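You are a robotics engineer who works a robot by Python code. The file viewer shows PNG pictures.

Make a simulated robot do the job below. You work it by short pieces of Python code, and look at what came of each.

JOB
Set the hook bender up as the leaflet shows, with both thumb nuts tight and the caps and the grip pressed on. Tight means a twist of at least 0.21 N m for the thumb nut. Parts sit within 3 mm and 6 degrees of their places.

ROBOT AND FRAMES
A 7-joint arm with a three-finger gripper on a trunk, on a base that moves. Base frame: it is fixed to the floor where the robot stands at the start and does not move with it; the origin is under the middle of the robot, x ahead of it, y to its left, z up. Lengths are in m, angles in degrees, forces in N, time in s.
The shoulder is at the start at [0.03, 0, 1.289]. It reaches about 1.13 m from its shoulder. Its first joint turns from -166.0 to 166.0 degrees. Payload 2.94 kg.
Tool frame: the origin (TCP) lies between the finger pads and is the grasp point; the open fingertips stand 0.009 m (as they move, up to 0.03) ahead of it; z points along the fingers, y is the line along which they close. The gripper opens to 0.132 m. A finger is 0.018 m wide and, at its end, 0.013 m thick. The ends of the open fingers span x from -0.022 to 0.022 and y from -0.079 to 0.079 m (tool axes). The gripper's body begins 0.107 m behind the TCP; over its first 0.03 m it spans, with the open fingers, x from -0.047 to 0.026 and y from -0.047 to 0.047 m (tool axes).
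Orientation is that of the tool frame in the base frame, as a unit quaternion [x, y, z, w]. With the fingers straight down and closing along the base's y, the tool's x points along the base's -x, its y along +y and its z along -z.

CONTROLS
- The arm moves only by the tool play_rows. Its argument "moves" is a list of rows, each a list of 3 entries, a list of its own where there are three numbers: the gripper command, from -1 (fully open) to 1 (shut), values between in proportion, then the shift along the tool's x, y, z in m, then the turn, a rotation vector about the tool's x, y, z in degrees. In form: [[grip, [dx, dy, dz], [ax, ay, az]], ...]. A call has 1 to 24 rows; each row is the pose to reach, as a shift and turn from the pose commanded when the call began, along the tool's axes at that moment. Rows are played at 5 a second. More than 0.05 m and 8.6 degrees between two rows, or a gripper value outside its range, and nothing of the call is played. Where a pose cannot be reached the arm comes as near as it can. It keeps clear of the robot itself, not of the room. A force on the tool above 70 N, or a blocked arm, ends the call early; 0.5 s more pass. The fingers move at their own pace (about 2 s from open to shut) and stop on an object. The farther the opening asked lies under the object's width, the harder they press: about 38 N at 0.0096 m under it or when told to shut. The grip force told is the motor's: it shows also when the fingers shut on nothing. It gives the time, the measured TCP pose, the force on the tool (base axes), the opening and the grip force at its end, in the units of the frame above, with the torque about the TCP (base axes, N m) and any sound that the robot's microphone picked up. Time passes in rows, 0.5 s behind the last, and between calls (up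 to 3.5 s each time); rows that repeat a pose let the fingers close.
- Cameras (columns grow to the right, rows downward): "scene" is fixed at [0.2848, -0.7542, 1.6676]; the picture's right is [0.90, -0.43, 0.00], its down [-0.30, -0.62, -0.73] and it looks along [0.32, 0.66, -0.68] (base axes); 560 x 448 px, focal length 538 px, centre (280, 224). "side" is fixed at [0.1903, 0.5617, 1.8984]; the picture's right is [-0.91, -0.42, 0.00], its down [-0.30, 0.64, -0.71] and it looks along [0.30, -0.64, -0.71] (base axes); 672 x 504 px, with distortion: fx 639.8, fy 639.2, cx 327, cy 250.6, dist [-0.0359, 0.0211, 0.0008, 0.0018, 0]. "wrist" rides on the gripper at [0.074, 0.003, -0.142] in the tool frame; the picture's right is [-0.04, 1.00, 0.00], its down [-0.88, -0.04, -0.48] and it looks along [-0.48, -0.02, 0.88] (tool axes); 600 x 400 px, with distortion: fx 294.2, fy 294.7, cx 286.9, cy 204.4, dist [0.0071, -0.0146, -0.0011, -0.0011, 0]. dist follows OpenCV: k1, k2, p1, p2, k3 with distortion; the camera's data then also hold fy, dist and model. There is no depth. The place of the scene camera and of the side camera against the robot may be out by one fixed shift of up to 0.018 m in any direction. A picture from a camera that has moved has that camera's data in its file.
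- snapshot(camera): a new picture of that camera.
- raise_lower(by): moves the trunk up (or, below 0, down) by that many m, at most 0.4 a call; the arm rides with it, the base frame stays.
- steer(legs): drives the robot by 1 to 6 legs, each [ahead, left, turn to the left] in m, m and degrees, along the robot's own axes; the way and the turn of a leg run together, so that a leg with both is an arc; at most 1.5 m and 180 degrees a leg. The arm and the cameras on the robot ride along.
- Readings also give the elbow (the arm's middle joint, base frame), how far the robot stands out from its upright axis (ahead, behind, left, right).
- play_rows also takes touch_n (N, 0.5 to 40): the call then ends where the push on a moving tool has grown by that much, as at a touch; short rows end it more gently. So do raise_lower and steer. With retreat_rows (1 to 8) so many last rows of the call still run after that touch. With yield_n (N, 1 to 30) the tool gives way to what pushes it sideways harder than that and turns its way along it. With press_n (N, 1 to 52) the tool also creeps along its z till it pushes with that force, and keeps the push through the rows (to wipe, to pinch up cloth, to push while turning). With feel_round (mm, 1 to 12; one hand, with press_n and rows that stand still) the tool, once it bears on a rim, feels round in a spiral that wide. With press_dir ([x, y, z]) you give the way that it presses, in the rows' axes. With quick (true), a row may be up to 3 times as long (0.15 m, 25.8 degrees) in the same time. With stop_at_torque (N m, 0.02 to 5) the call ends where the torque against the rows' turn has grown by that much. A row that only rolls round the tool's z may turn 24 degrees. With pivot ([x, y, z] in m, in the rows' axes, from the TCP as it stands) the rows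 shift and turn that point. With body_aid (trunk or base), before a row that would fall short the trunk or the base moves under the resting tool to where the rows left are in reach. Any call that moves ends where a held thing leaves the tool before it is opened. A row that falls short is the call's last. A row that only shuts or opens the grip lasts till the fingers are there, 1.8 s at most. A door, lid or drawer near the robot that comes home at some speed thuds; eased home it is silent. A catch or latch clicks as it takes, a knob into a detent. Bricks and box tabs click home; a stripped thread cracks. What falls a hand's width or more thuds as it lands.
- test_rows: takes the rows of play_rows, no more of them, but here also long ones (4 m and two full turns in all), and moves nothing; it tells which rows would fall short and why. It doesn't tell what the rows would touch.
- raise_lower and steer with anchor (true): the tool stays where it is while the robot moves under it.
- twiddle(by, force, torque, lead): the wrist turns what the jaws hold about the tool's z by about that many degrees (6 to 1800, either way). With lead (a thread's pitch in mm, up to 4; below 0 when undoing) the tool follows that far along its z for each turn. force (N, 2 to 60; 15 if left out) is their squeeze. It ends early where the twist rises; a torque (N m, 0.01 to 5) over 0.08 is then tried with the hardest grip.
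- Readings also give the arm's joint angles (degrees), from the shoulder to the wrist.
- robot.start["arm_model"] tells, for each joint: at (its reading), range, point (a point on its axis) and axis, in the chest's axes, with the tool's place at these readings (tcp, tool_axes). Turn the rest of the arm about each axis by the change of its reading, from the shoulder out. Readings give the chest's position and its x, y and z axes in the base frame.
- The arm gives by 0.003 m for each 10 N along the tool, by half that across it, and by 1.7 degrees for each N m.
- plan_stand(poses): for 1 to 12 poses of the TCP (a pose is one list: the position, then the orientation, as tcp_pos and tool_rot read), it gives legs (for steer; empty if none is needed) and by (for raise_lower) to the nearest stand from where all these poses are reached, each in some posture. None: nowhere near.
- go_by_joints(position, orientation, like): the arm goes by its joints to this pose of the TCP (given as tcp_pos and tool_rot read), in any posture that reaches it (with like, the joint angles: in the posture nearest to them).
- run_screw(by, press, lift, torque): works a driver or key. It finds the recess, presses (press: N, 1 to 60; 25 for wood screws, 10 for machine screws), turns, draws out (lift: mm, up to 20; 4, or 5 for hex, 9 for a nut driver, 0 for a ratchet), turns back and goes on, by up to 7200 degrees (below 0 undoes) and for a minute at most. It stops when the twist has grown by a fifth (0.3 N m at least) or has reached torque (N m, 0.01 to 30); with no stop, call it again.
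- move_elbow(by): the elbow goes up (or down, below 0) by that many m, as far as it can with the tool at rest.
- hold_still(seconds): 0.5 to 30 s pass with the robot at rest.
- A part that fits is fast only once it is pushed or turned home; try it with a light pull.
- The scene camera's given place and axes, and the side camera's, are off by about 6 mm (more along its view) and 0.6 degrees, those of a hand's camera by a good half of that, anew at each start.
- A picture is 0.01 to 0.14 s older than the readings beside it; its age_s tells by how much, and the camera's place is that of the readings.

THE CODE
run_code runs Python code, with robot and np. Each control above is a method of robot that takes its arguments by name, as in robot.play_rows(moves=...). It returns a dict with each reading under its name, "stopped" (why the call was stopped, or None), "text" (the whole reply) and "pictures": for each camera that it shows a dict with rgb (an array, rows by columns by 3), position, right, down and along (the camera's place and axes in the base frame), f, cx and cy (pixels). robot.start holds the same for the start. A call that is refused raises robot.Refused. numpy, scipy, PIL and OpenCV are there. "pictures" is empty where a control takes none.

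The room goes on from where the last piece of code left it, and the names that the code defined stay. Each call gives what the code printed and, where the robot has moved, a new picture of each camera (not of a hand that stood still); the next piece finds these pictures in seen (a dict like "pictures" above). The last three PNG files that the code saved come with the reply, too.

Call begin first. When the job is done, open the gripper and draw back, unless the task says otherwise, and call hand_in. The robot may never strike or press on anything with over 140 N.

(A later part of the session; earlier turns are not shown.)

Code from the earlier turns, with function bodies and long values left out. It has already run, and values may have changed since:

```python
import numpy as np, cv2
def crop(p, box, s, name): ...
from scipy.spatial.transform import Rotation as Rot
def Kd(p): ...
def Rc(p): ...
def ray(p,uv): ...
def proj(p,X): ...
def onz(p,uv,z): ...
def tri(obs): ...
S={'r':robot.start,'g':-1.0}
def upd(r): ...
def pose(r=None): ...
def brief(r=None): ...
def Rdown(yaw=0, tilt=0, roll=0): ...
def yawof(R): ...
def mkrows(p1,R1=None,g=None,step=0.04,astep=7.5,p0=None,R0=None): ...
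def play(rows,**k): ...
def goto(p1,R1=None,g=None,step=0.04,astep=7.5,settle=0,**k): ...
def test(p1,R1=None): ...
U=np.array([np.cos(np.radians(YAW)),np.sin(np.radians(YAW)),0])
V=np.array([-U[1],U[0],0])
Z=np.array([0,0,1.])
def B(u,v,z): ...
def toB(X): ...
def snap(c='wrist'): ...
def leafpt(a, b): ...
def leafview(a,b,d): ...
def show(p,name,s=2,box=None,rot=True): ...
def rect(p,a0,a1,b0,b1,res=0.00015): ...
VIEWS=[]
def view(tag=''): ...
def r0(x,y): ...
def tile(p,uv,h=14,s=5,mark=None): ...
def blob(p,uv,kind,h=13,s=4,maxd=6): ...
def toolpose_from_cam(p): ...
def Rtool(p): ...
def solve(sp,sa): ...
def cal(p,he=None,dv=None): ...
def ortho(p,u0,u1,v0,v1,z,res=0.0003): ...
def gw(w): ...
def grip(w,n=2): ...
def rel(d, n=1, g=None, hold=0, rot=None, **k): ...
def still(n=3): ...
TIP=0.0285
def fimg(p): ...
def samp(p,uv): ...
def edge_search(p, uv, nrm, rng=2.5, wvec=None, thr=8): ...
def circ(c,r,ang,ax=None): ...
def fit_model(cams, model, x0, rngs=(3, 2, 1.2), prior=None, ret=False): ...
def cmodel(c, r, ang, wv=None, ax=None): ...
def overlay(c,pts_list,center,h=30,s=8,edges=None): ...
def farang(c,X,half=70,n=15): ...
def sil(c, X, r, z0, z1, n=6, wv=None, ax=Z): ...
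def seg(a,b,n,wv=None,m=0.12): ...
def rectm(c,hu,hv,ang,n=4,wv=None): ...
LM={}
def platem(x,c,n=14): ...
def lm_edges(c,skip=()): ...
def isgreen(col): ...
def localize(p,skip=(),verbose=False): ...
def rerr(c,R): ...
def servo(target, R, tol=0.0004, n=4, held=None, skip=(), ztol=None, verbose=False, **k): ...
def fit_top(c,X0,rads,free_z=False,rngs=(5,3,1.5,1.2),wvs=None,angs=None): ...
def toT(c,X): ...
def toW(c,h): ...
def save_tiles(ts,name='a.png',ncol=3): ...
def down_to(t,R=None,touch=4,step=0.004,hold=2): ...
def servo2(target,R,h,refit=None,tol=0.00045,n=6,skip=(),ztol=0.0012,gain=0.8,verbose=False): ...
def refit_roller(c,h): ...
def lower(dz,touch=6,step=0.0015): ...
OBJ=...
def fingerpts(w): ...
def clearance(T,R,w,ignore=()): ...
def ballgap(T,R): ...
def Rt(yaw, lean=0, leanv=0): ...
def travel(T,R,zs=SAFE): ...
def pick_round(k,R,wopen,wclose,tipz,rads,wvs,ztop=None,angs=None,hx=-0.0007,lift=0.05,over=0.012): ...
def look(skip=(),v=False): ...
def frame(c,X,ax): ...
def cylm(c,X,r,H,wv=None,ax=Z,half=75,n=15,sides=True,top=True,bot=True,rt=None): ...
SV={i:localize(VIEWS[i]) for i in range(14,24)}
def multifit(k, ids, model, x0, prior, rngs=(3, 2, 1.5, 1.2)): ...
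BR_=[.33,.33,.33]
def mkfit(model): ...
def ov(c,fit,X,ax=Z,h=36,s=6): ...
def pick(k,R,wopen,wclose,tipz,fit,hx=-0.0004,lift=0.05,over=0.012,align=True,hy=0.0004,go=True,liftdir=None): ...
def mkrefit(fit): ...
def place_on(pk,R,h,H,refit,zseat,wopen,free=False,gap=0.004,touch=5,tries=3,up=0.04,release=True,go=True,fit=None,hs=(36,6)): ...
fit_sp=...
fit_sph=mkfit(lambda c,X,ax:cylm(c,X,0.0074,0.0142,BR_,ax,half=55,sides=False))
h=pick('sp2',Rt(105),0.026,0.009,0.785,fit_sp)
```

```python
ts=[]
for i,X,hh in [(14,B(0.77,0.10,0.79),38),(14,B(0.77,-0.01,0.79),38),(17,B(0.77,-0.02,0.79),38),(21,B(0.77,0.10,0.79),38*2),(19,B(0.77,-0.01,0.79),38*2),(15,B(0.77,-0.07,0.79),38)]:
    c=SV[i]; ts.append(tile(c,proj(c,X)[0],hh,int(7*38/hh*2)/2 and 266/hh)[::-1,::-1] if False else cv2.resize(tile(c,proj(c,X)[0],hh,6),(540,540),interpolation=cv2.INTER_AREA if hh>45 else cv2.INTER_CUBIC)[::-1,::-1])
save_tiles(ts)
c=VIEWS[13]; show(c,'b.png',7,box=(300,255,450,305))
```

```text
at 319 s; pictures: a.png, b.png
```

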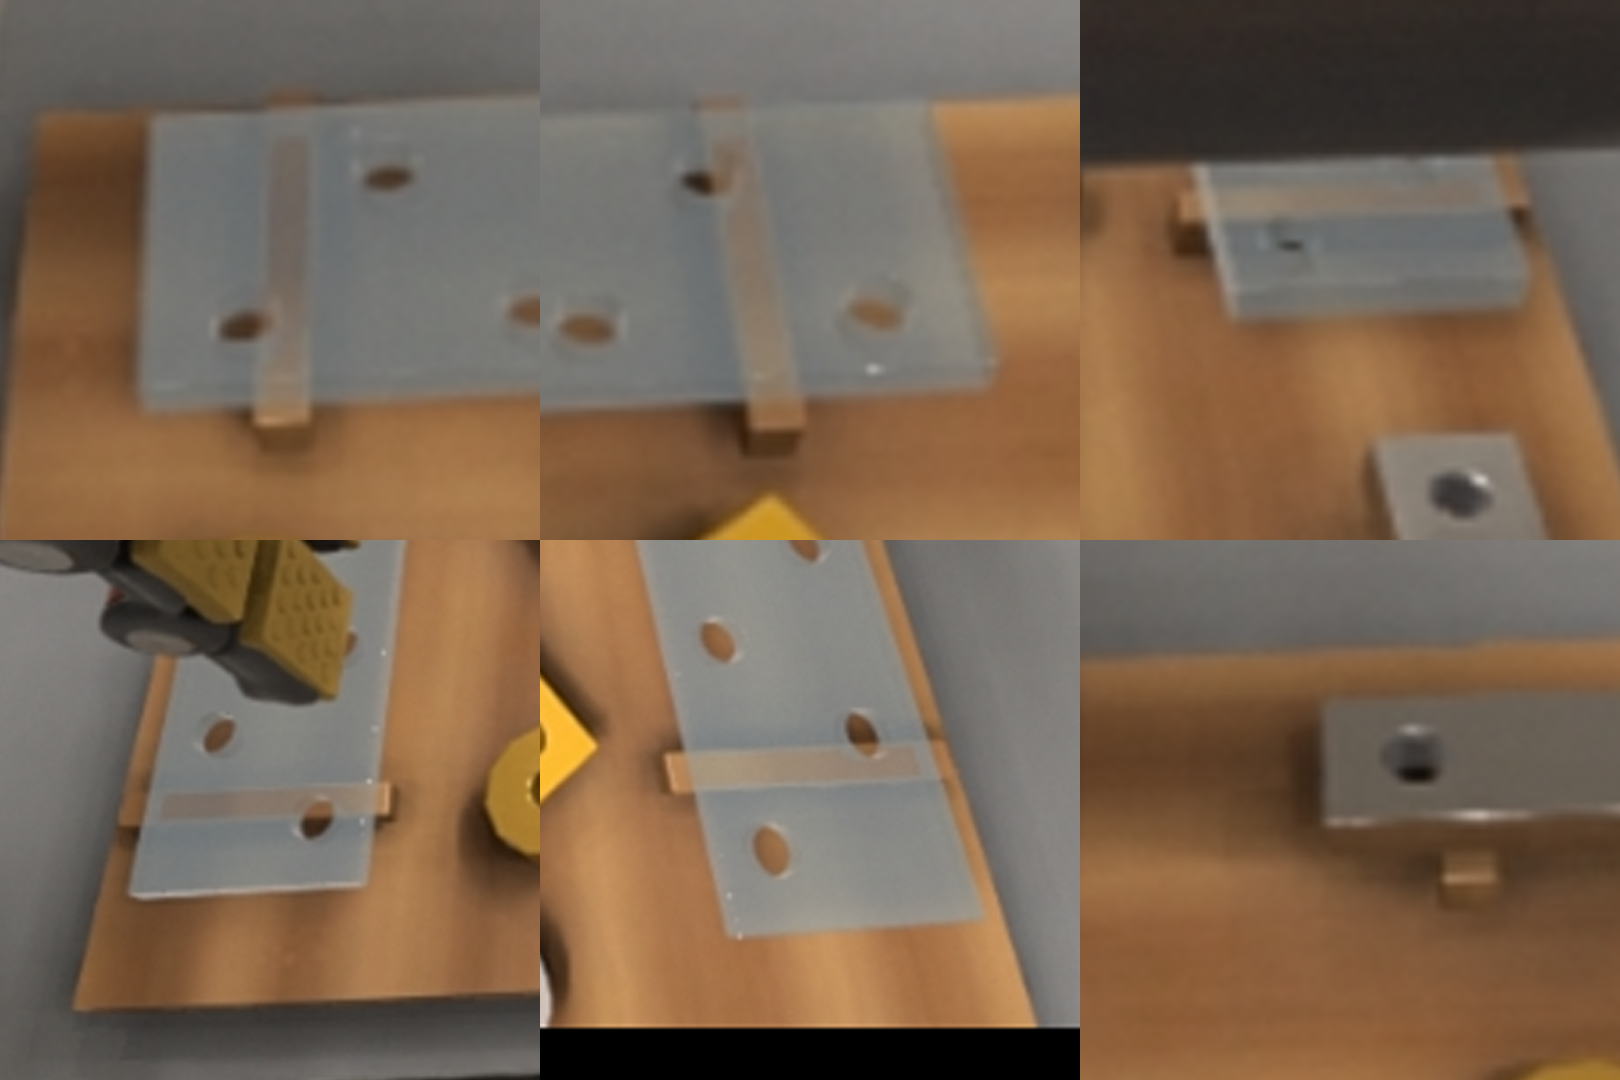

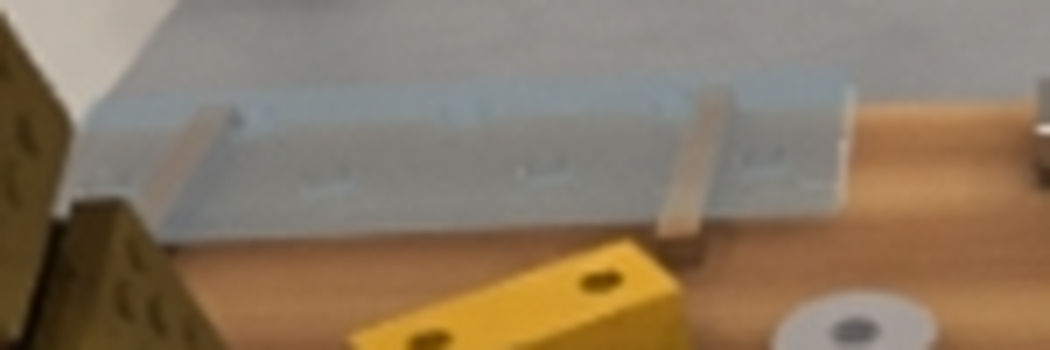

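```python
def boxm(c,ce,e1,e2,ax,hu,hv,H,wv,n=(14,6),ref=None,m=0.06):
    # ce: centre of the top face; outline edges of a box as seen from c
    q=[ce+e1*hu-e2*hv,ce+e1*hu+e2*hv,ce-e1*hu+e2*hv,ce-e1*hu-e2*hv]; out=[]
    ce0,e10,e20=ref if ref is not None else (ce,e1,e2)
    for i,(nn,hh) in enumerate([(e10,hu),(e20,hv),(-e10,hu),(-e20,hv)]):
        dz=-ax*H if (c['position']-ce0)@nn>hh else 0
        out.append(seg(q[i]+dz,q[(i+1)%4]+dz,n[i%2],wv,m))
    return out
def lensm(c,X,r,H,ax,wv,n=5):
    e=frame(c,X,ax); d=X-c['position']; tn=np.linalg.norm(d-ax*(d@ax))/abs(d@ax)
    half=np.arccos(min(0.98,H*tn/2/r))*0.75; a=np.linspace(-half,half,n)
    return [cmodel(X,r,a+np.pi,wv,e),cmodel(X-ax*H,r,a,wv,e)]
HOL=np.array([[-0.0125,0.06],[-0.0125,0.02],[-0.0125,-0.02],[-0.0125,-0.06],[0.0125,0.04],[0.0125,0],[0.0125,-0.04]])*0.9975
def cvm(x,c):
    ce=x[:3]; e1=np.cos(x[3])*U+np.sin(x[3])*V; e2=np.cross(Z,e1)
    out=boxm(c,ce,e1,e2,Z,x[4],x[5],x[6],[1,0,-1])
    for a,b in HOL: out+=lensm(c,ce+e1*a+e2*b,x[7],x[6],Z,[-1,0,1])
    return out
x0=np.r_[B(0.7705,0.043,0.796),-0.005,0.024,0.0735,0.007,0.0047]
CV,t_=multifit('cover',[14,15,19,21,22],cvm,x0,[0.003,0.003,0.003,0.02,0.003,0.003,0.003,0.001])
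save_tiles([overlay(SV[i],[q[0] for q in cvm(CV,SV[i])],CV[:3],h=100,s=4) for i in (14,19)],ncol=2)
# arm model
AM=robot.start['arm_model']
def fk(r=None,j=None):
    r=r or S['r']; j=np.array(r['joint angles'] if j is None else j); pts=[np.array(p) for p in AM['point']]+[np.array(AM['tcp'])]; axs=[np.array(a)/np.linalg.norm(a) for a in AM['axis']]
    for i in range(7):
        Rj=Rot.from_rotvec(axs[i]*np.radians(j[i]-AM['at'][i]))
        for k in range(i+1,8): pts[k]=pts[i]+Rj.apply(pts[k]-pts[i])
        for k in range(i+1,7): axs[k]=Rj.apply(axs[k])
    return np.array(r['chest position'])+np.array(pts)@np.array(r['chest axes'])
pts=fk(); print(pts,S['r']['tcp_pos'],S['r']['elbow'])
def shelfdist(X):
    b=np.atleast_2d(X); u_,v_,z_=b@U,b@V,b[:,2]
    return np.linalg.norm(np.c_[np.maximum(0.749-u_,0),np.maximum(v_-0.145,0),np.maximum(np.maximum(1.074-z_,z_-1.092),0)],axis=1)
def armgap(T,R,elev=42):
    ball=T-R.apply([0,0,0.268]); d=np.array([0.03,0,0])-ball; d[2]=0; d/=np.linalg.norm(d); d=d*np.cos(np.radians(elev))+Z*np.sin(np.radians(elev))
    s=np.linspace(0,0.25,26); fa=(shelfdist(ball+s[:,None]*d)-np.interp(s,[0,0.05,0.12,0.25],[0.042,0.045,0.052,0.056])).min()
    s=np.linspace(0.17,0.268,11); ha=(shelfdist(T-s[:,None]*R.apply([0,0,1]))-0.042).min()
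    return round(fa*1000,1),round(ha*1000,1)
for be in (28,31,34,37):
    R=Rt(90,0,be); tip=B(0.7705,0.063,0.782+0.022*np.sin(np.radians(be))); T=tip-R.apply([0,0,TIP])
    print(be,toB(T),[(armgap(T+d,R,35),armgap(T+d,R,45)) for d in (0,B(0,0.02,0.035),B(-0.04,0.02,0.035))])
```

```text
code40:12: RuntimeWarning: invalid value encountered in arccos
  half=np.arccos(min(0.98,H*tn/2/r))*0.75; a=np.linspace(-half,half,n)
cover [0.7715 0.0433 0.7947] [10.49 24.1  73.87  5.42  4.43] (381, 0.11)
[[ 0.0326  0.0038  0.9366]
 [ 0.033   0.0045  1.1146]
 [ 0.0619  0.0015  1.3363]
 [ 0.2518 -0.0217  1.4594]
 [ 0.3586 -0.0353  1.3722]
 [ 0.5122 -0.0552  1.1381]
 [ 0.5122 -0.0553  1.0681]
 [ 0.5122 -0.0556  0.8701]] [0.5131, -0.0582, 0.8687] [0.2483, -0.0248, 1.4601]
28 [0.7705 0.0764 0.8175] [((np.float64(5.0), np.float64(17.8)), (np.float64(4.4), np.float64(17.8))), ((np.float64(27.1), np.float64(19.1)), (np.float64(29.6), np.float64(19.1))), ((np.float64(36.7), np.float64(21.8)), (np.float64(36.7), np.float64(21.8)))]
31 [0.7705 0.0777 0.8178] [((np.float64(16.8), np.float64(32.4)), (np.float64(16.0), np.float64(32.4))), ((np.float64(37.7), np.float64(31.5)), (np.float64(40.1), np.float64(31.5))), ((np.float64(48.9), np.float64(33.8)), (np.float64(48.9), np.float64(33.8)))]
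34 [0.7705 0.0789 0.8179] [((np.float64(28.0), np.float64(46.4)), (np.float64(27.0), np.float64(46.4))), ((np.float64(47.6), np.float64(43.4)), (np.float64(49.9), np.float64(43.4))), ((np.float64(60.6), np.float64(45.4)), (np.float64(60.5), np.float64(45.4)))]
37 [0.7705 0.0802 0.818 ] [((np.float64(38.6), np.float64(60.4)), (np.float64(37.5), np.float64(60.4))), ((np.float64(57.1), np.float64(55.3)), (np.float64(59.2), np.float64(55.3))), ((np.float64(71.7), np.float64(57.0)), (np.float64(71.5), np.float64(57.0)))]
at 319 s; pictures: a.png
```

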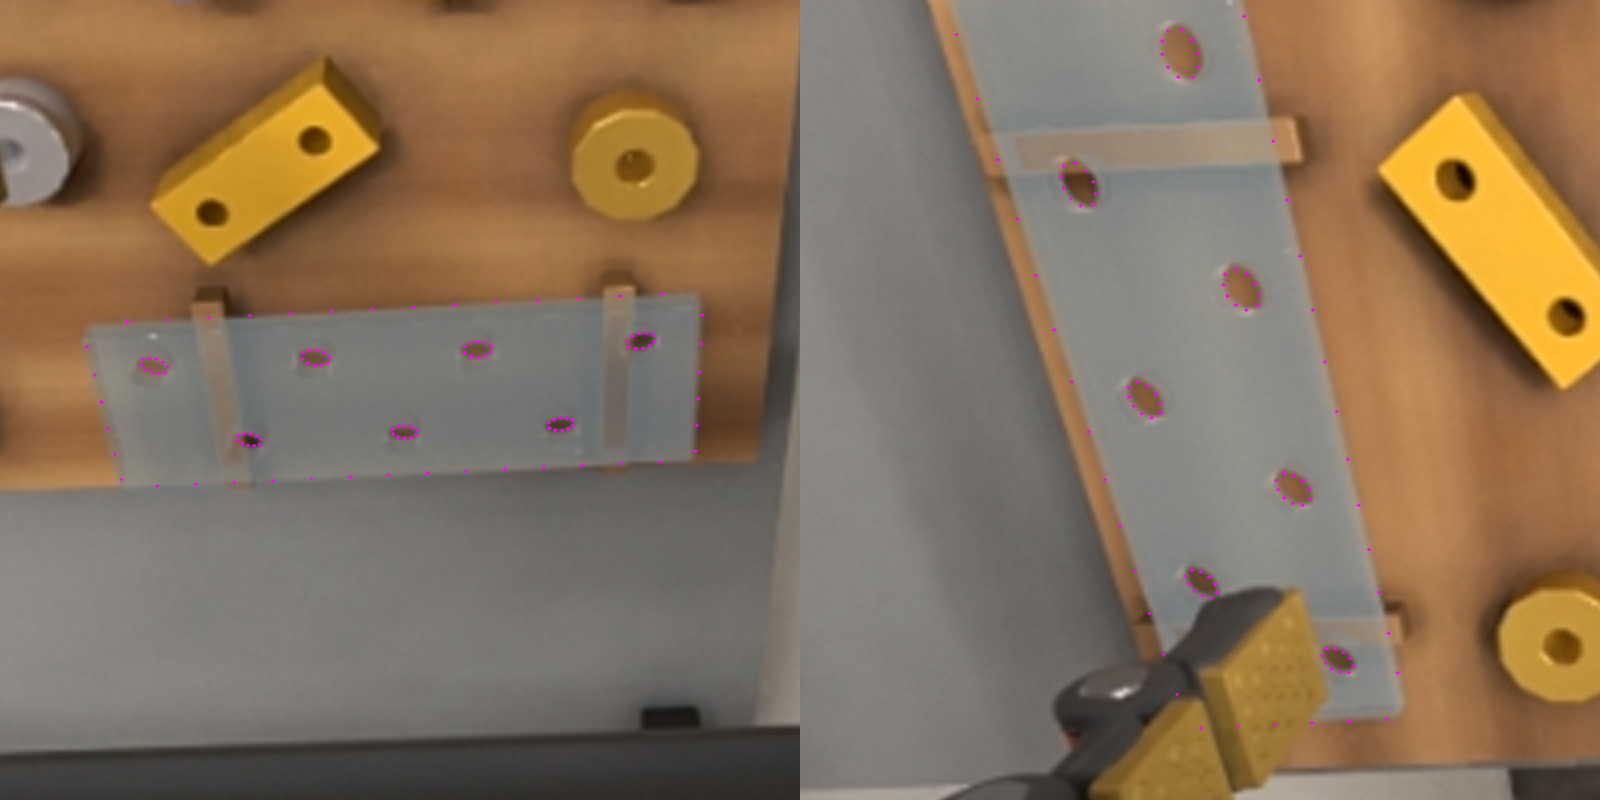

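```python
BE=31
Rcv=Rt(90+0.6,0,BE)
tipc=B(0.7713,0.063,0.7815+0.022*np.sin(np.radians(BE))); Tcv=tipc-Rcv.apply([0,0,TIP])
Tup=Tcv-Rcv.apply([0,0,0.04])
goto(B(0.56,0.03,0.90),Rt(90)); grip(0.064)
Tpre=Tup+B(-0.13,0,0.01)
print(test(Tpre,Rcv)); print(test(Tcv,Rcv))
goto(Tpre,Rcv,settle=2); print(S['r']['joint angles']); pts=fk(); print([toB(p) for p in pts[3:]])
c=look(v=True); show(c,'a.png',2.5)
```

```text
every row is in reach
every row is in reach
[-12.2, 31.2, 32.1, 73.5, -33.7, 59.7, -48.1]
[array([0.3456, 0.1302, 1.3687]), array([0.4584, 0.1723, 1.3005]), array([0.6377, 0.2389, 1.095 ]), array([0.6376, 0.2028, 1.035 ]), array([0.6375, 0.1007, 0.8653])]
(38, 0.13, [-0.83, -0.14, 0.62], [-0.01, 0.05, -0.02]) ['plate', 'sqL', 'stL']
at 324 s; pictures: scene, wrist, side, a.png
```

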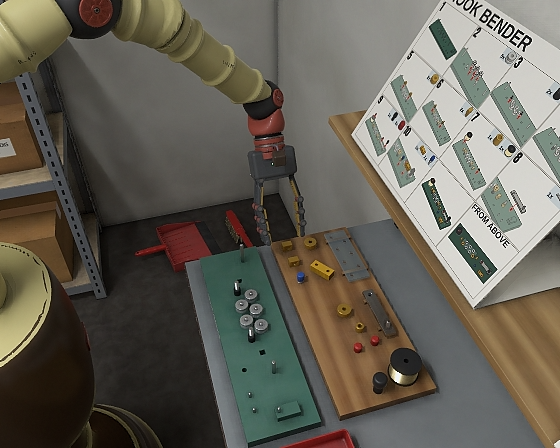

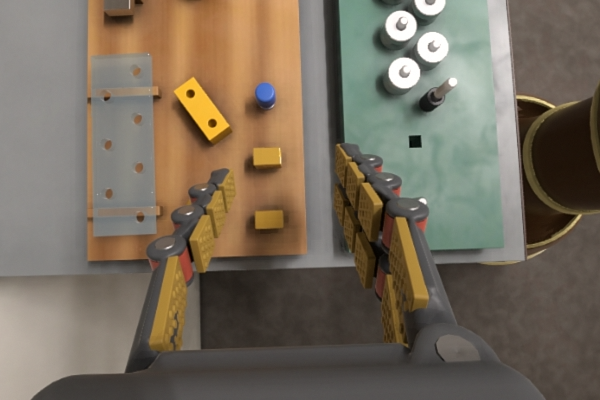

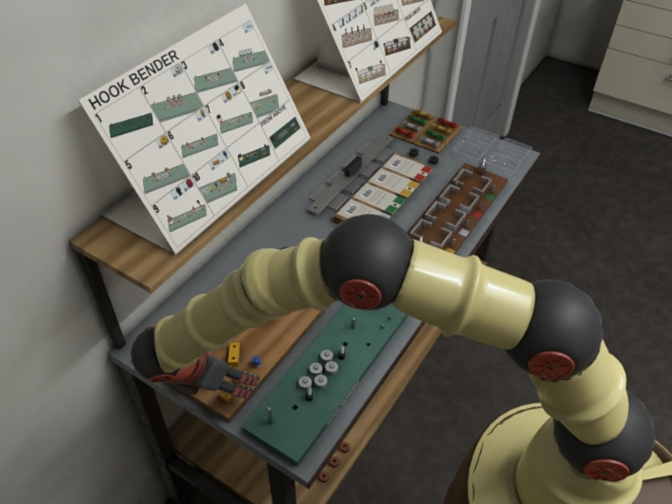

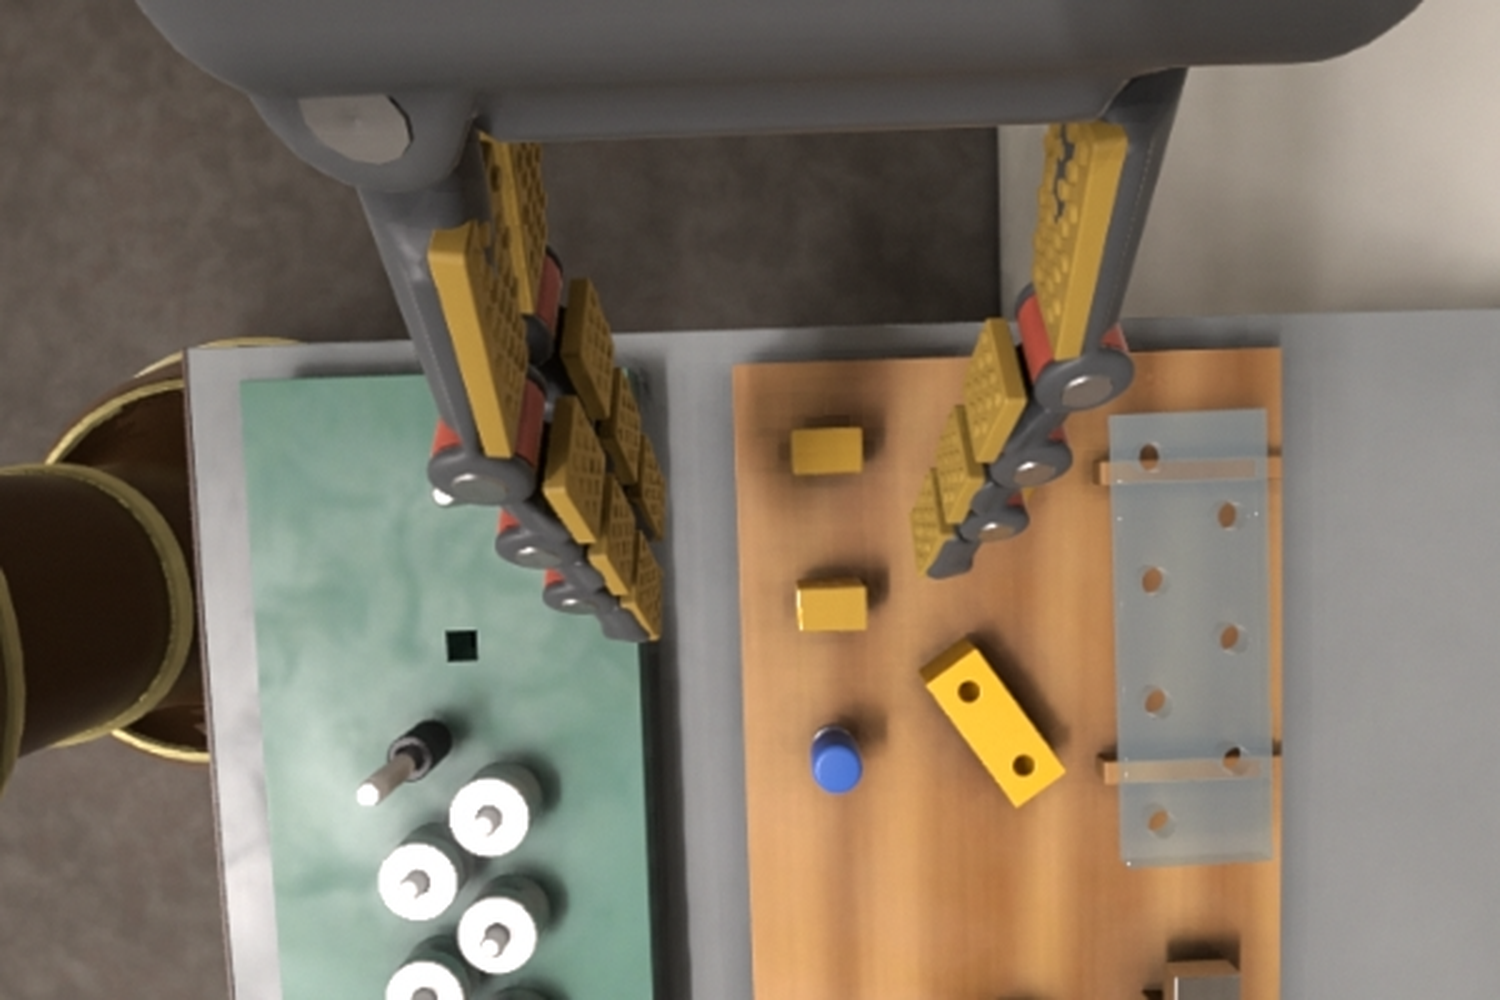

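```python
def realgap():
    pts=fk(); p,R=pose(); off=p-pts[7]; ball=pts[5]+off; d=(pts[3]-pts[5]); d4=pts[4]-pts[5]; d4/=np.linalg.norm(d4)
    s=np.linspace(0,0.28,29); fa=(shelfdist(ball+s[:,None]*d4)-np.interp(s,[0,0.05,0.12,0.25],[0.042,0.045,0.052,0.056])).min()
    return round(fa*1000,1),toB(ball),round(np.degrees(np.arcsin(d4[2])),1)
goto(Tup+B(-0.06,0,0.005),Rcv,step=0.015); print(realgap())
goto(Tup,Rcv,step=0.01,settle=2,touch_n=6); print(realgap()); brief()
c=look(v=True)
def cvfit(c,x0):
    x,info=fit_model([c],lambda x,cc:cvm(np.r_[x[0],x[1],x0[2],x[2],x0[4:]],cc),np.r_[x0[:2],x0[3]],rngs=(4,2.5,1.5,1.2),prior=[0.003,0.003,0.03])
    return np.r_[x[0],x[1],x0[2],x[2],x0[4:]],info
CV1,info=cvfit(c,CV); print(toB(CV1[:3]),np.degrees(CV1[3]),info)
save_tiles([overlay(c,[q[0] for q in cvm(CV1,c)],CV1[:3],h=130,s=4)])
show(snap('side'),'b.png',4,box=(60,220,300,420),rot=False)
```

```text
(np.float64(59.9), array([0.7116, 0.2398, 1.0863]), np.float64(40.5))
(np.float64(38.5), array([0.7696, 0.2366, 1.0818]), np.float64(33.8))
t=328.5 p [ 0.7763 -0.0162  0.8528] z [-0.076 -0.511 -0.856] yaw 82.2 F [0.3, 0.6, -0.2] T [0.0, 0.04, 0.01] w 0.0645 0.1 stop None
(23, 0.13, [0.05, -0.51, 0.1], [-0.01, 0.01, 0.04]) ['plate', 'sqL']
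[0.7718 0.0433 0.7947] 0.7214979059103099 (111, 0.15)
at 329 s; pictures: scene, wrist, side, a.png, b.png
```

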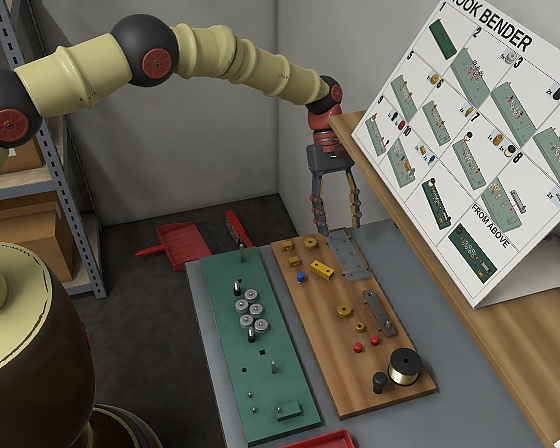

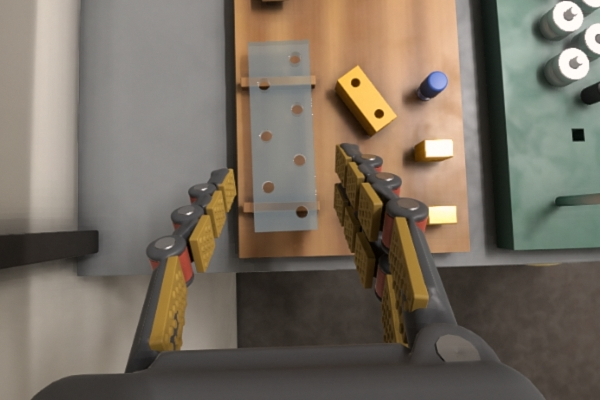

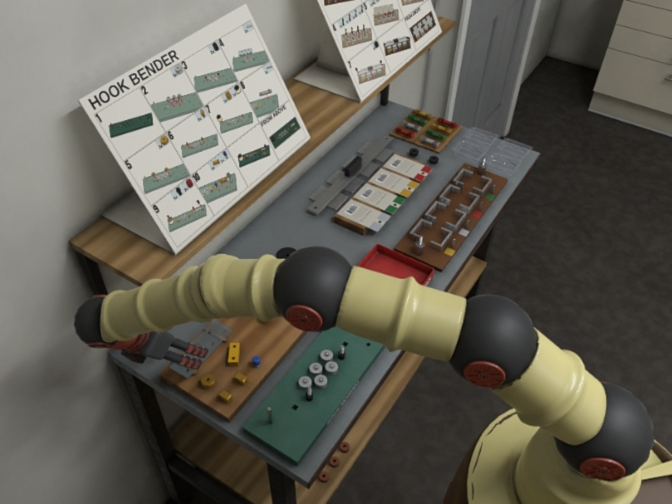

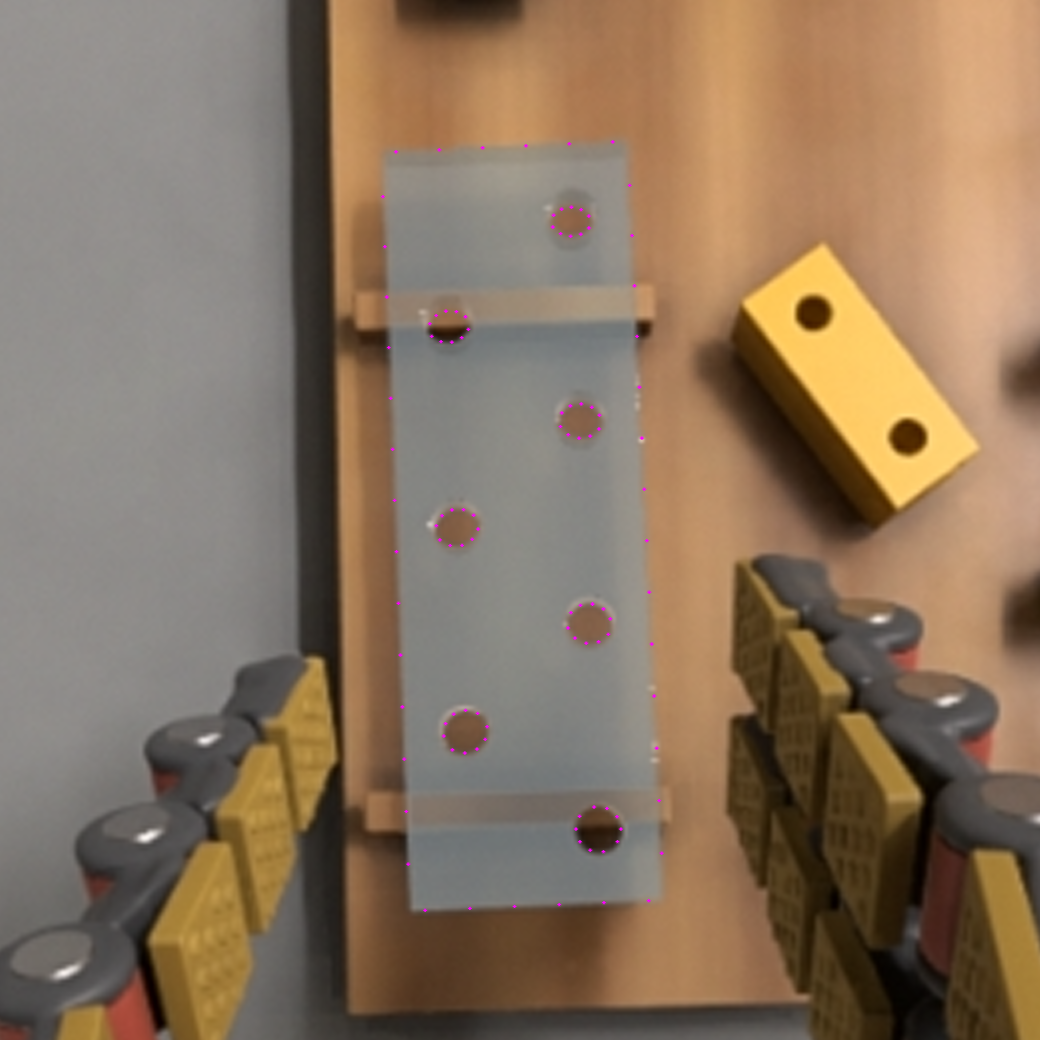

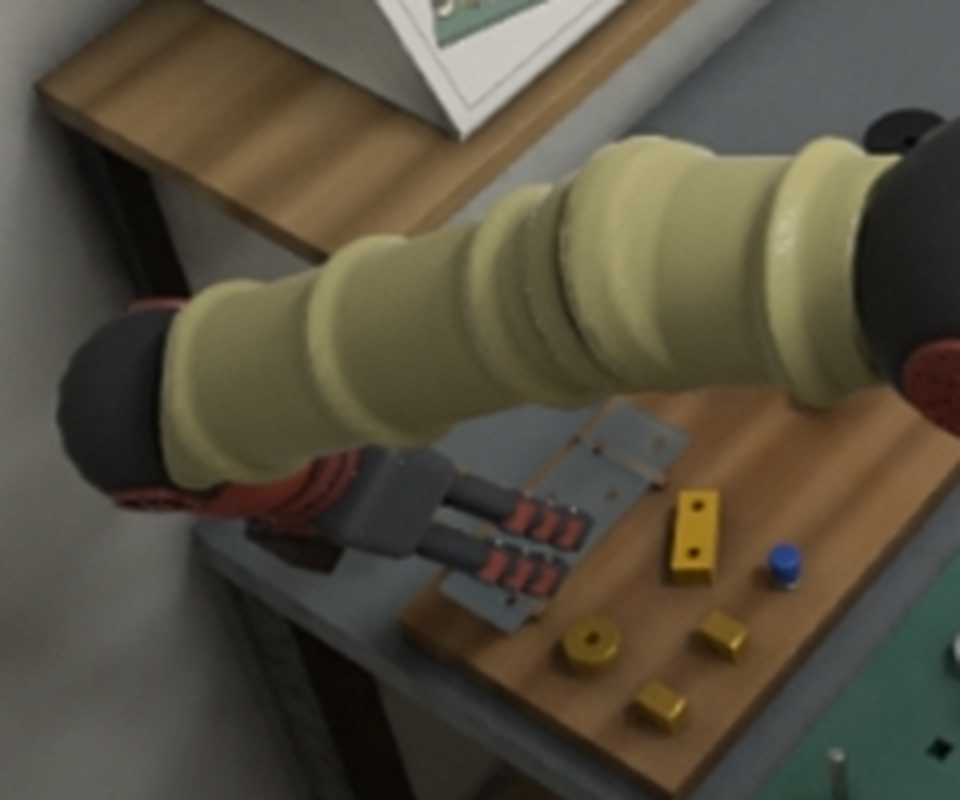

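```python
CV=CV1
tipc=B(0.7722,0.063,0.7815+0.022*np.sin(np.radians(BE))); Tcv=tipc-Rcv.apply([0,0,TIP])
grip(0.060,3)
c=look(); down_to(Tcv-Rcv.apply([0,0,0.012])); print(realgap())
c,_=servo2(Tcv-Rcv.apply([0,0,0.010]),Rcv,np.zeros(3),tol=0.0007,n=2)
r=down_to(Tcv+Z*0.002,step=0.002,touch=3); print(realgap())
st=lower(0.006,touch=2.5,step=0.001); c=look(v=True); print(toB(c['T']),toB(Tcv),realgap())
CV1,info=cvfit(c,CV); print(toB(CV1[:3]),np.degrees(CV1[3]),info)
save_tiles([overlay(c,[q[0] for q in cvm(CV1,c)],CV1[:3],h=150,s=3)])
```

```text
(np.float64(20.4), array([0.7721, 0.2205, 1.0561]), np.float64(35.6))
servo end 1 [-0.18 -0.3   0.05] h [0. 0. 0.] [-0.21 -0.03 -0.  ] (0, 0)
(np.float64(17.3), array([0.7702, 0.2161, 1.0489]), np.float64(36.7))
lower 6.0 touch z 0.8158 F [0.3, 0.2, -0.9] T [0.0, -0.02, 0.01] w 0.0606 [] stopped in row 6: the force on the tool changed by as much as was asked; the commanded pose now lies on the row's line, as far along as the tool got
(2, 0.41, [-0.07, -0.49, -0.12], [-0.01, -0.01, 0.03]) ['plate']
[0.7706 0.0776 0.816 ] [0.7722 0.0777 0.8173] (np.float64(16.8), array([0.7706, 0.2157, 1.0457]), np.float64(36.8))
[0.771  0.0443 0.7947] 0.5988639161640036 (111, 0.15)
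at 336 s; pictures: scene, wrist, side, a.png
```

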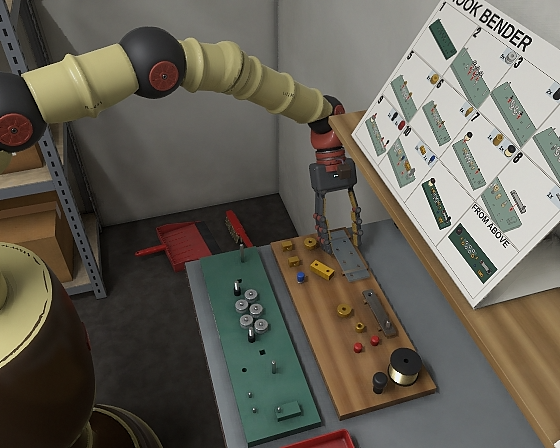

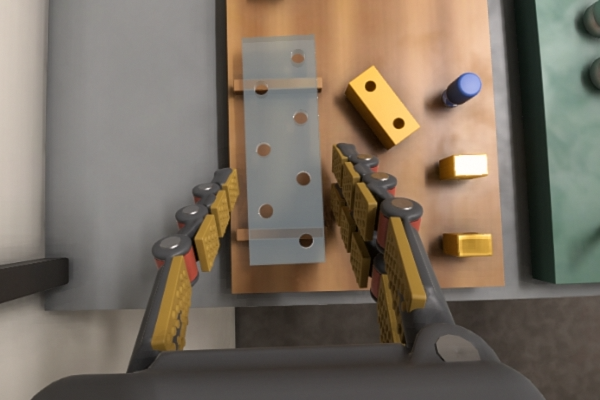

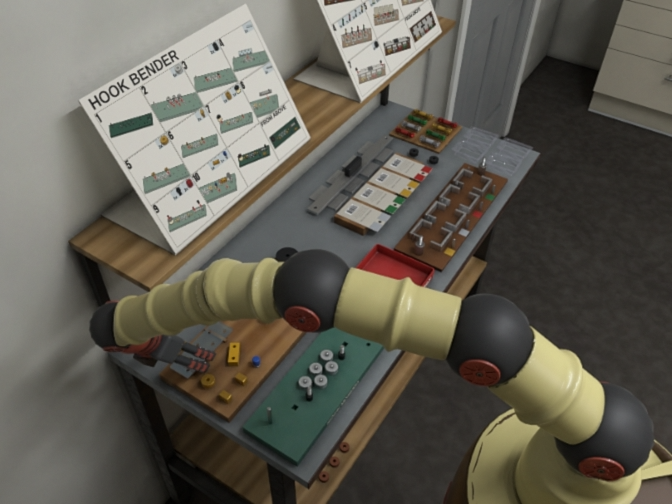

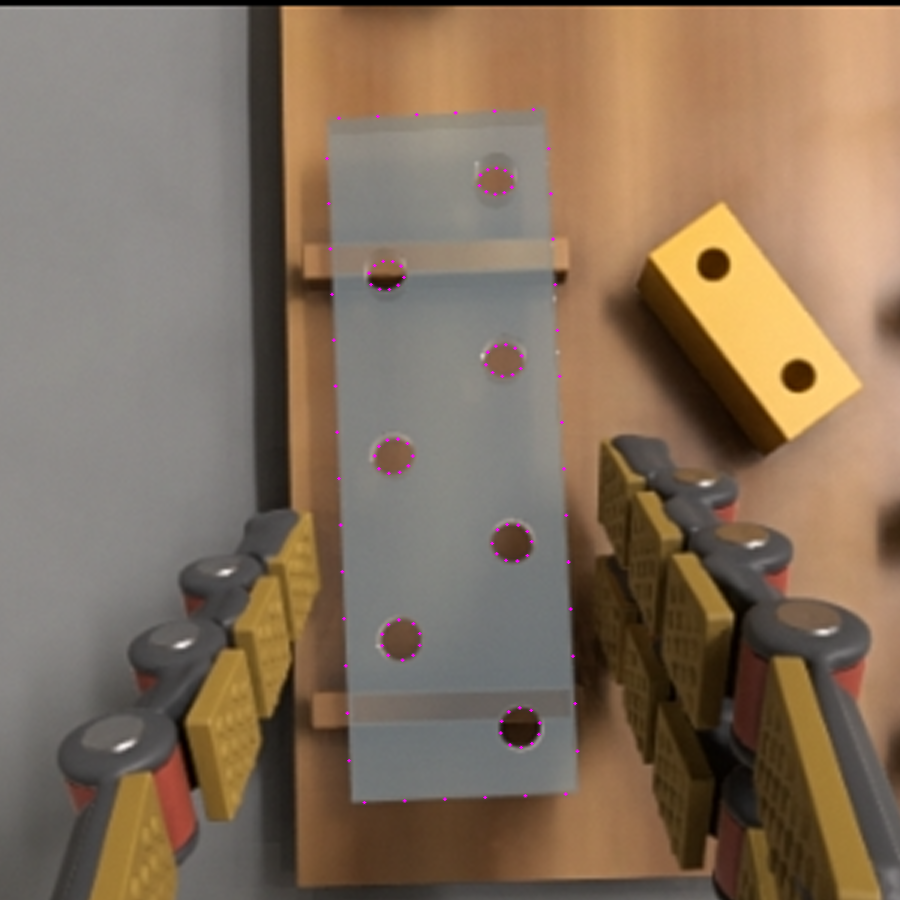

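```python
rel(B(0.0007,0,0.001),1,hold=2)
grip(0.040,5); brief()
c=look()
# cover pose in the tool frame: 6 numbers
def cvm6(x,c,holes=True):
    ce=toW(c,x[:3]); Rr=c['R']*Rot.from_rotvec(x[3:6])*RCV0
    e1,e2,ax=Rr.as_matrix().T
    ce0=toW(c,CVH0[:3]); e10,e20,_=(c['R']*RCV0).as_matrix().T
    out=boxm(c,ce,e1,e2,ax,CV[4],CV[5],CV[6],S['cvw'],ref=(ce0,e10,e20),n=(20,8))
    if holes:
        for a,b in HOL: out+=lensm(c,ce+e1*a+e2*b,CV[7],CV[6],ax,None if S['cvw'] is None else [-1,0,1])
    return out
CV1,info=cvfit(c,CV1); print(toB(CV1[:3]),np.degrees(CV1[3]),info)
e1=np.cos(CV1[3])*U+np.sin(CV1[3])*V
RCV0=c['R'].inv()*Rot.from_matrix(np.c_[e1,np.cross(Z,e1),Z]); CVH0=np.r_[toT(c,CV1[:3]),0,0,0]
S['cvw']=[1,0,-1]
def cvfit6(c,x0,prior=(0.002,0.002,0.002,0.04,0.02,0.04),rngs=(3,2,1.5,1.2)):
    x,info=fit_model([c],cvm6,x0,rngs=rngs,prior=list(prior)); 
    Rr=c['R']*Rot.from_rotvec(x[3:6])*RCV0; e1,e2,ax=Rr.as_matrix().T
    print('cover in hand',(x[:3]*1000).round(2),np.degrees(x[3:]).round(2),'world',toB(toW(c,x[:3])),'yaw %.2f pitch(v) %.2f roll(u) %.2f'%(np.degrees(np.arctan2(e1@V,e1@U)),np.degrees(e2[2]),np.degrees(e1[2])),info)
    return x
CVH=cvfit6(c,CVH0)
save_tiles([overlay(c,[q[0] for q in cvm6(CVH,c)],CV1[:3],h=150,s=3)])
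```

```text
t=338.6 p [ 0.7761 -0.0367  0.8169] z [-0.072 -0.51  -0.857] yaw 82.1 F [-0.3, 0.8, 0.8] T [0.04, 0.01, 0.0] w 0.0476 23.0 stop None
[0.7732 0.0428 0.7947] 0.5963871722474131 (106, 0.19)
cover in hand [17.71  0.06 36.59] [0.3  0.28 0.17] world [0.7732 0.0429 0.7948] yaw 0.61 pitch(v) -0.28 roll(u) 0.35 (126, 0.12)
at 339 s; pictures: scene, wrist, side, a.png
```

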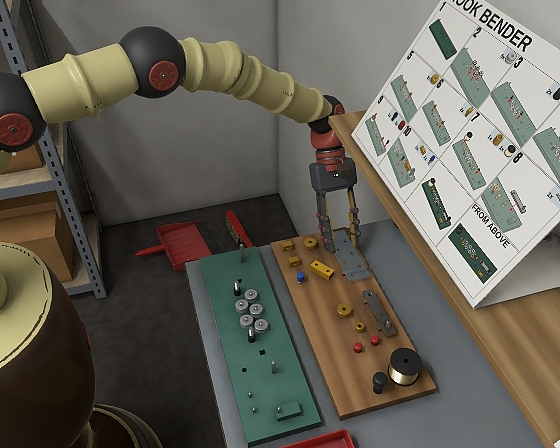

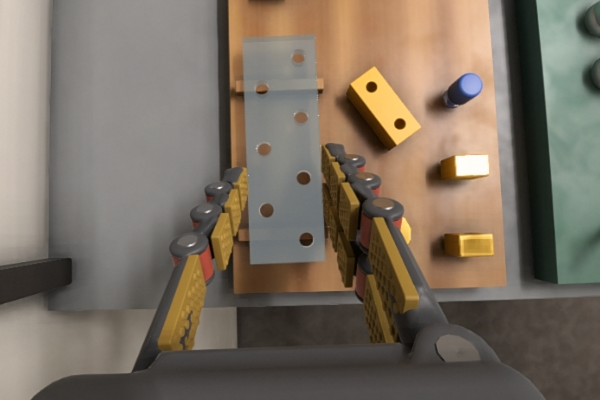

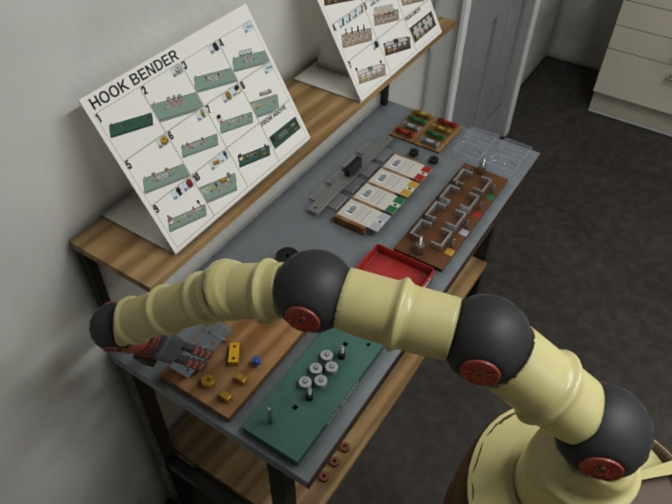

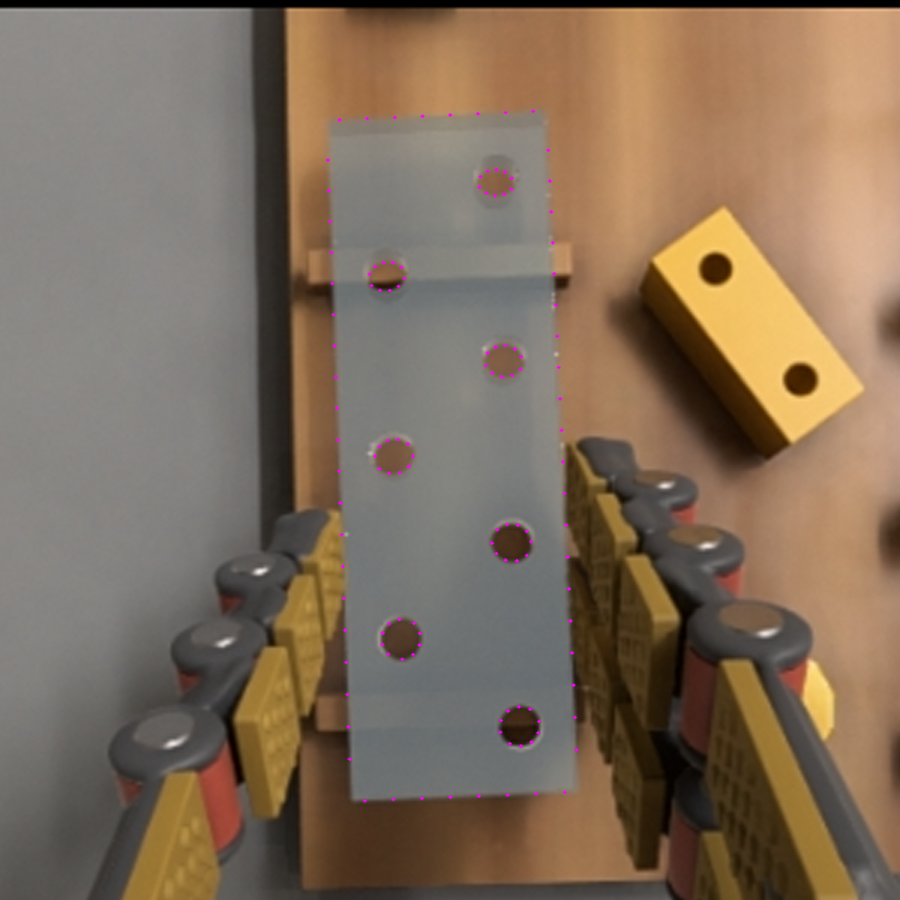

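```python
grip(0.036,3); brief()
rel(B(0,0.004,0.012),6,hold=3); brief()
c=look(); CVH=cvfit6(c,CVH); print(realgap())
save_tiles([overlay(c,[q[0] for q in cvm6(CVH,c)],toW(c,CVH[:3]),h=150,s=3)])
```

```text
t=339.4 p [ 0.7759 -0.0363  0.8169] z [-0.073 -0.511 -0.856] yaw 82.1 F [0.5, -0.5, -0.1] T [0.02, -0.01, -0.02] w 0.0476 36.8 stop None
t=341.3 p [ 0.776  -0.0328  0.829 ] z [-0.073 -0.511 -0.856] yaw 82.1 F [0.5, -0.4, -0.5] T [0.02, 0.0, 0.06] w 0.0476 37.2 stop None
cover in hand [17.82  0.1  36.43] [0.49 0.12 0.33] world [0.7738 0.0472 0.8072] yaw 0.53 pitch(v) -0.14 roll(u) 0.54 (132, 0.16)
(np.float64(20.4), array([0.7711, 0.2201, 1.0581]), np.float64(35.8))
at 341 s; pictures: scene, wrist, side, a.png
```

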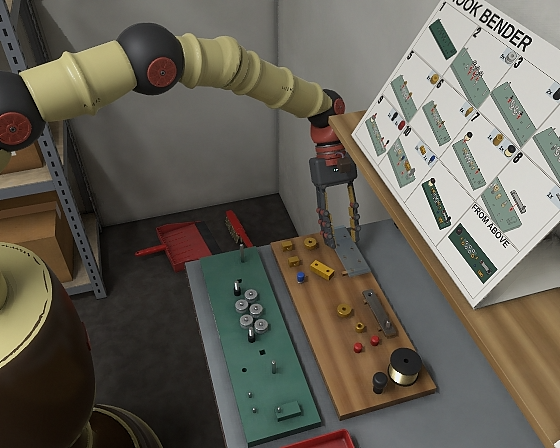

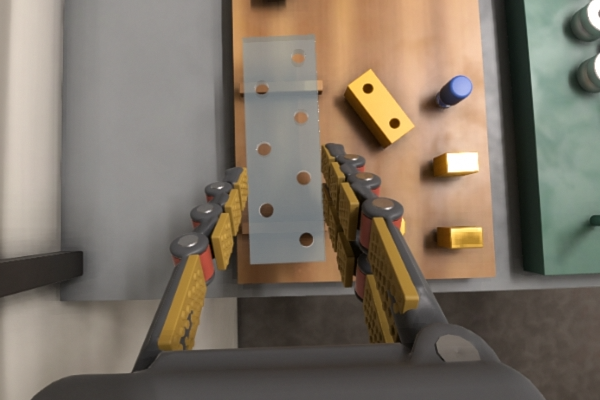

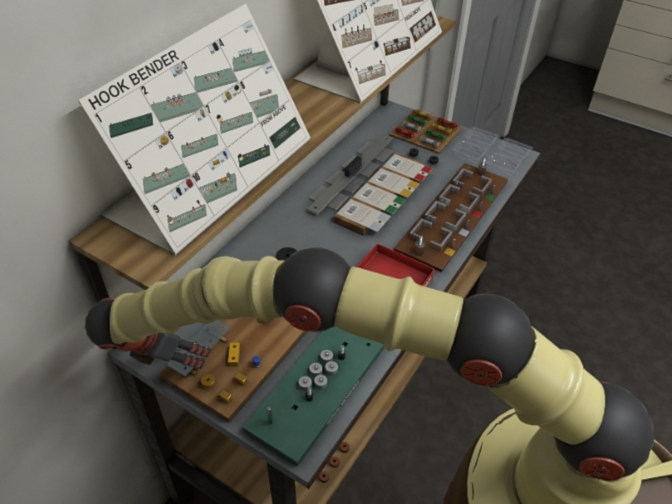

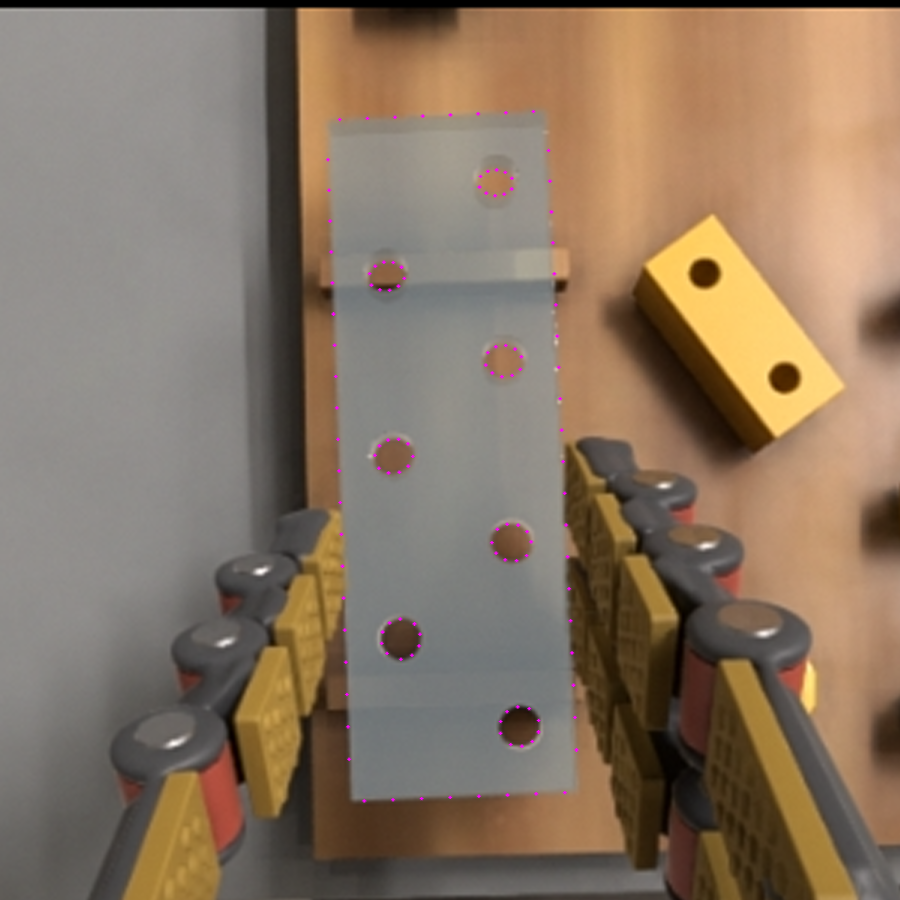

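```python
rel(B(0,0.024,0.046),8); print(realgap())
p,R=pose(); goto(p+B(-0.13,0,0.004),Rcv,step=0.015); print(realgap())
sL,sR=LM['stL'][1],LM['stR'][1]
e2=(sL-sR); e2[2]=0; e2/=np.linalg.norm(e2); e1=np.cross(e2,Z)
RCW=Rot.from_matrix(np.c_[e1,e2,Z]); CC=(sL+sR)/2+e1*0.01247
Rpl=RCW*RCV0.inv()
def cvT(ztop): return np.r_[CC[:2],ztop]-Rpl.apply(CVH[:3])
print(toB(CC),toB(cvT(0.86)))
t=cvT(0.86); goto(t+U*0.09,Rpl,step=0.02); goto(t,Rpl,step=0.015); goto(cvT(0.836),Rpl,step=0.006,settle=2)
c=look(v=True); S['cvw']=None
CVH1=cvfit6(c,CVH,prior=(0.001,0.001,0.001,0.01,0.01,0.02),rngs=(2,1.5,1.2))
save_tiles([overlay(c,[q[0] for q in cvm6(CVH,c)],toW(c,CVH[:3]),h=140,s=5)])
```

```text
(np.float64(48.5), array([0.7717, 0.2428, 1.1001]), np.float64(32.4))
(np.float64(103.8), array([0.6457, 0.2468, 1.1071]), np.float64(45.2))
[ 0.5292 -0.0455  0.82  ] [ 0.5294 -0.0114  0.882 ]
(52, 0.09, [-0.65, -0.09, -0.26], [0.0, 0.02, -0.03]) ['plate', 'rnd', 'sqL']
cover in hand [17.61  0.18 36.74] [0.42 0.74 0.42] world [ 0.5299 -0.0455  0.8362] yaw 0.03 pitch(v) -0.50 roll(u) 1.11 (105, 0.23)
at 351 s; pictures: scene, wrist, side, a.png
```

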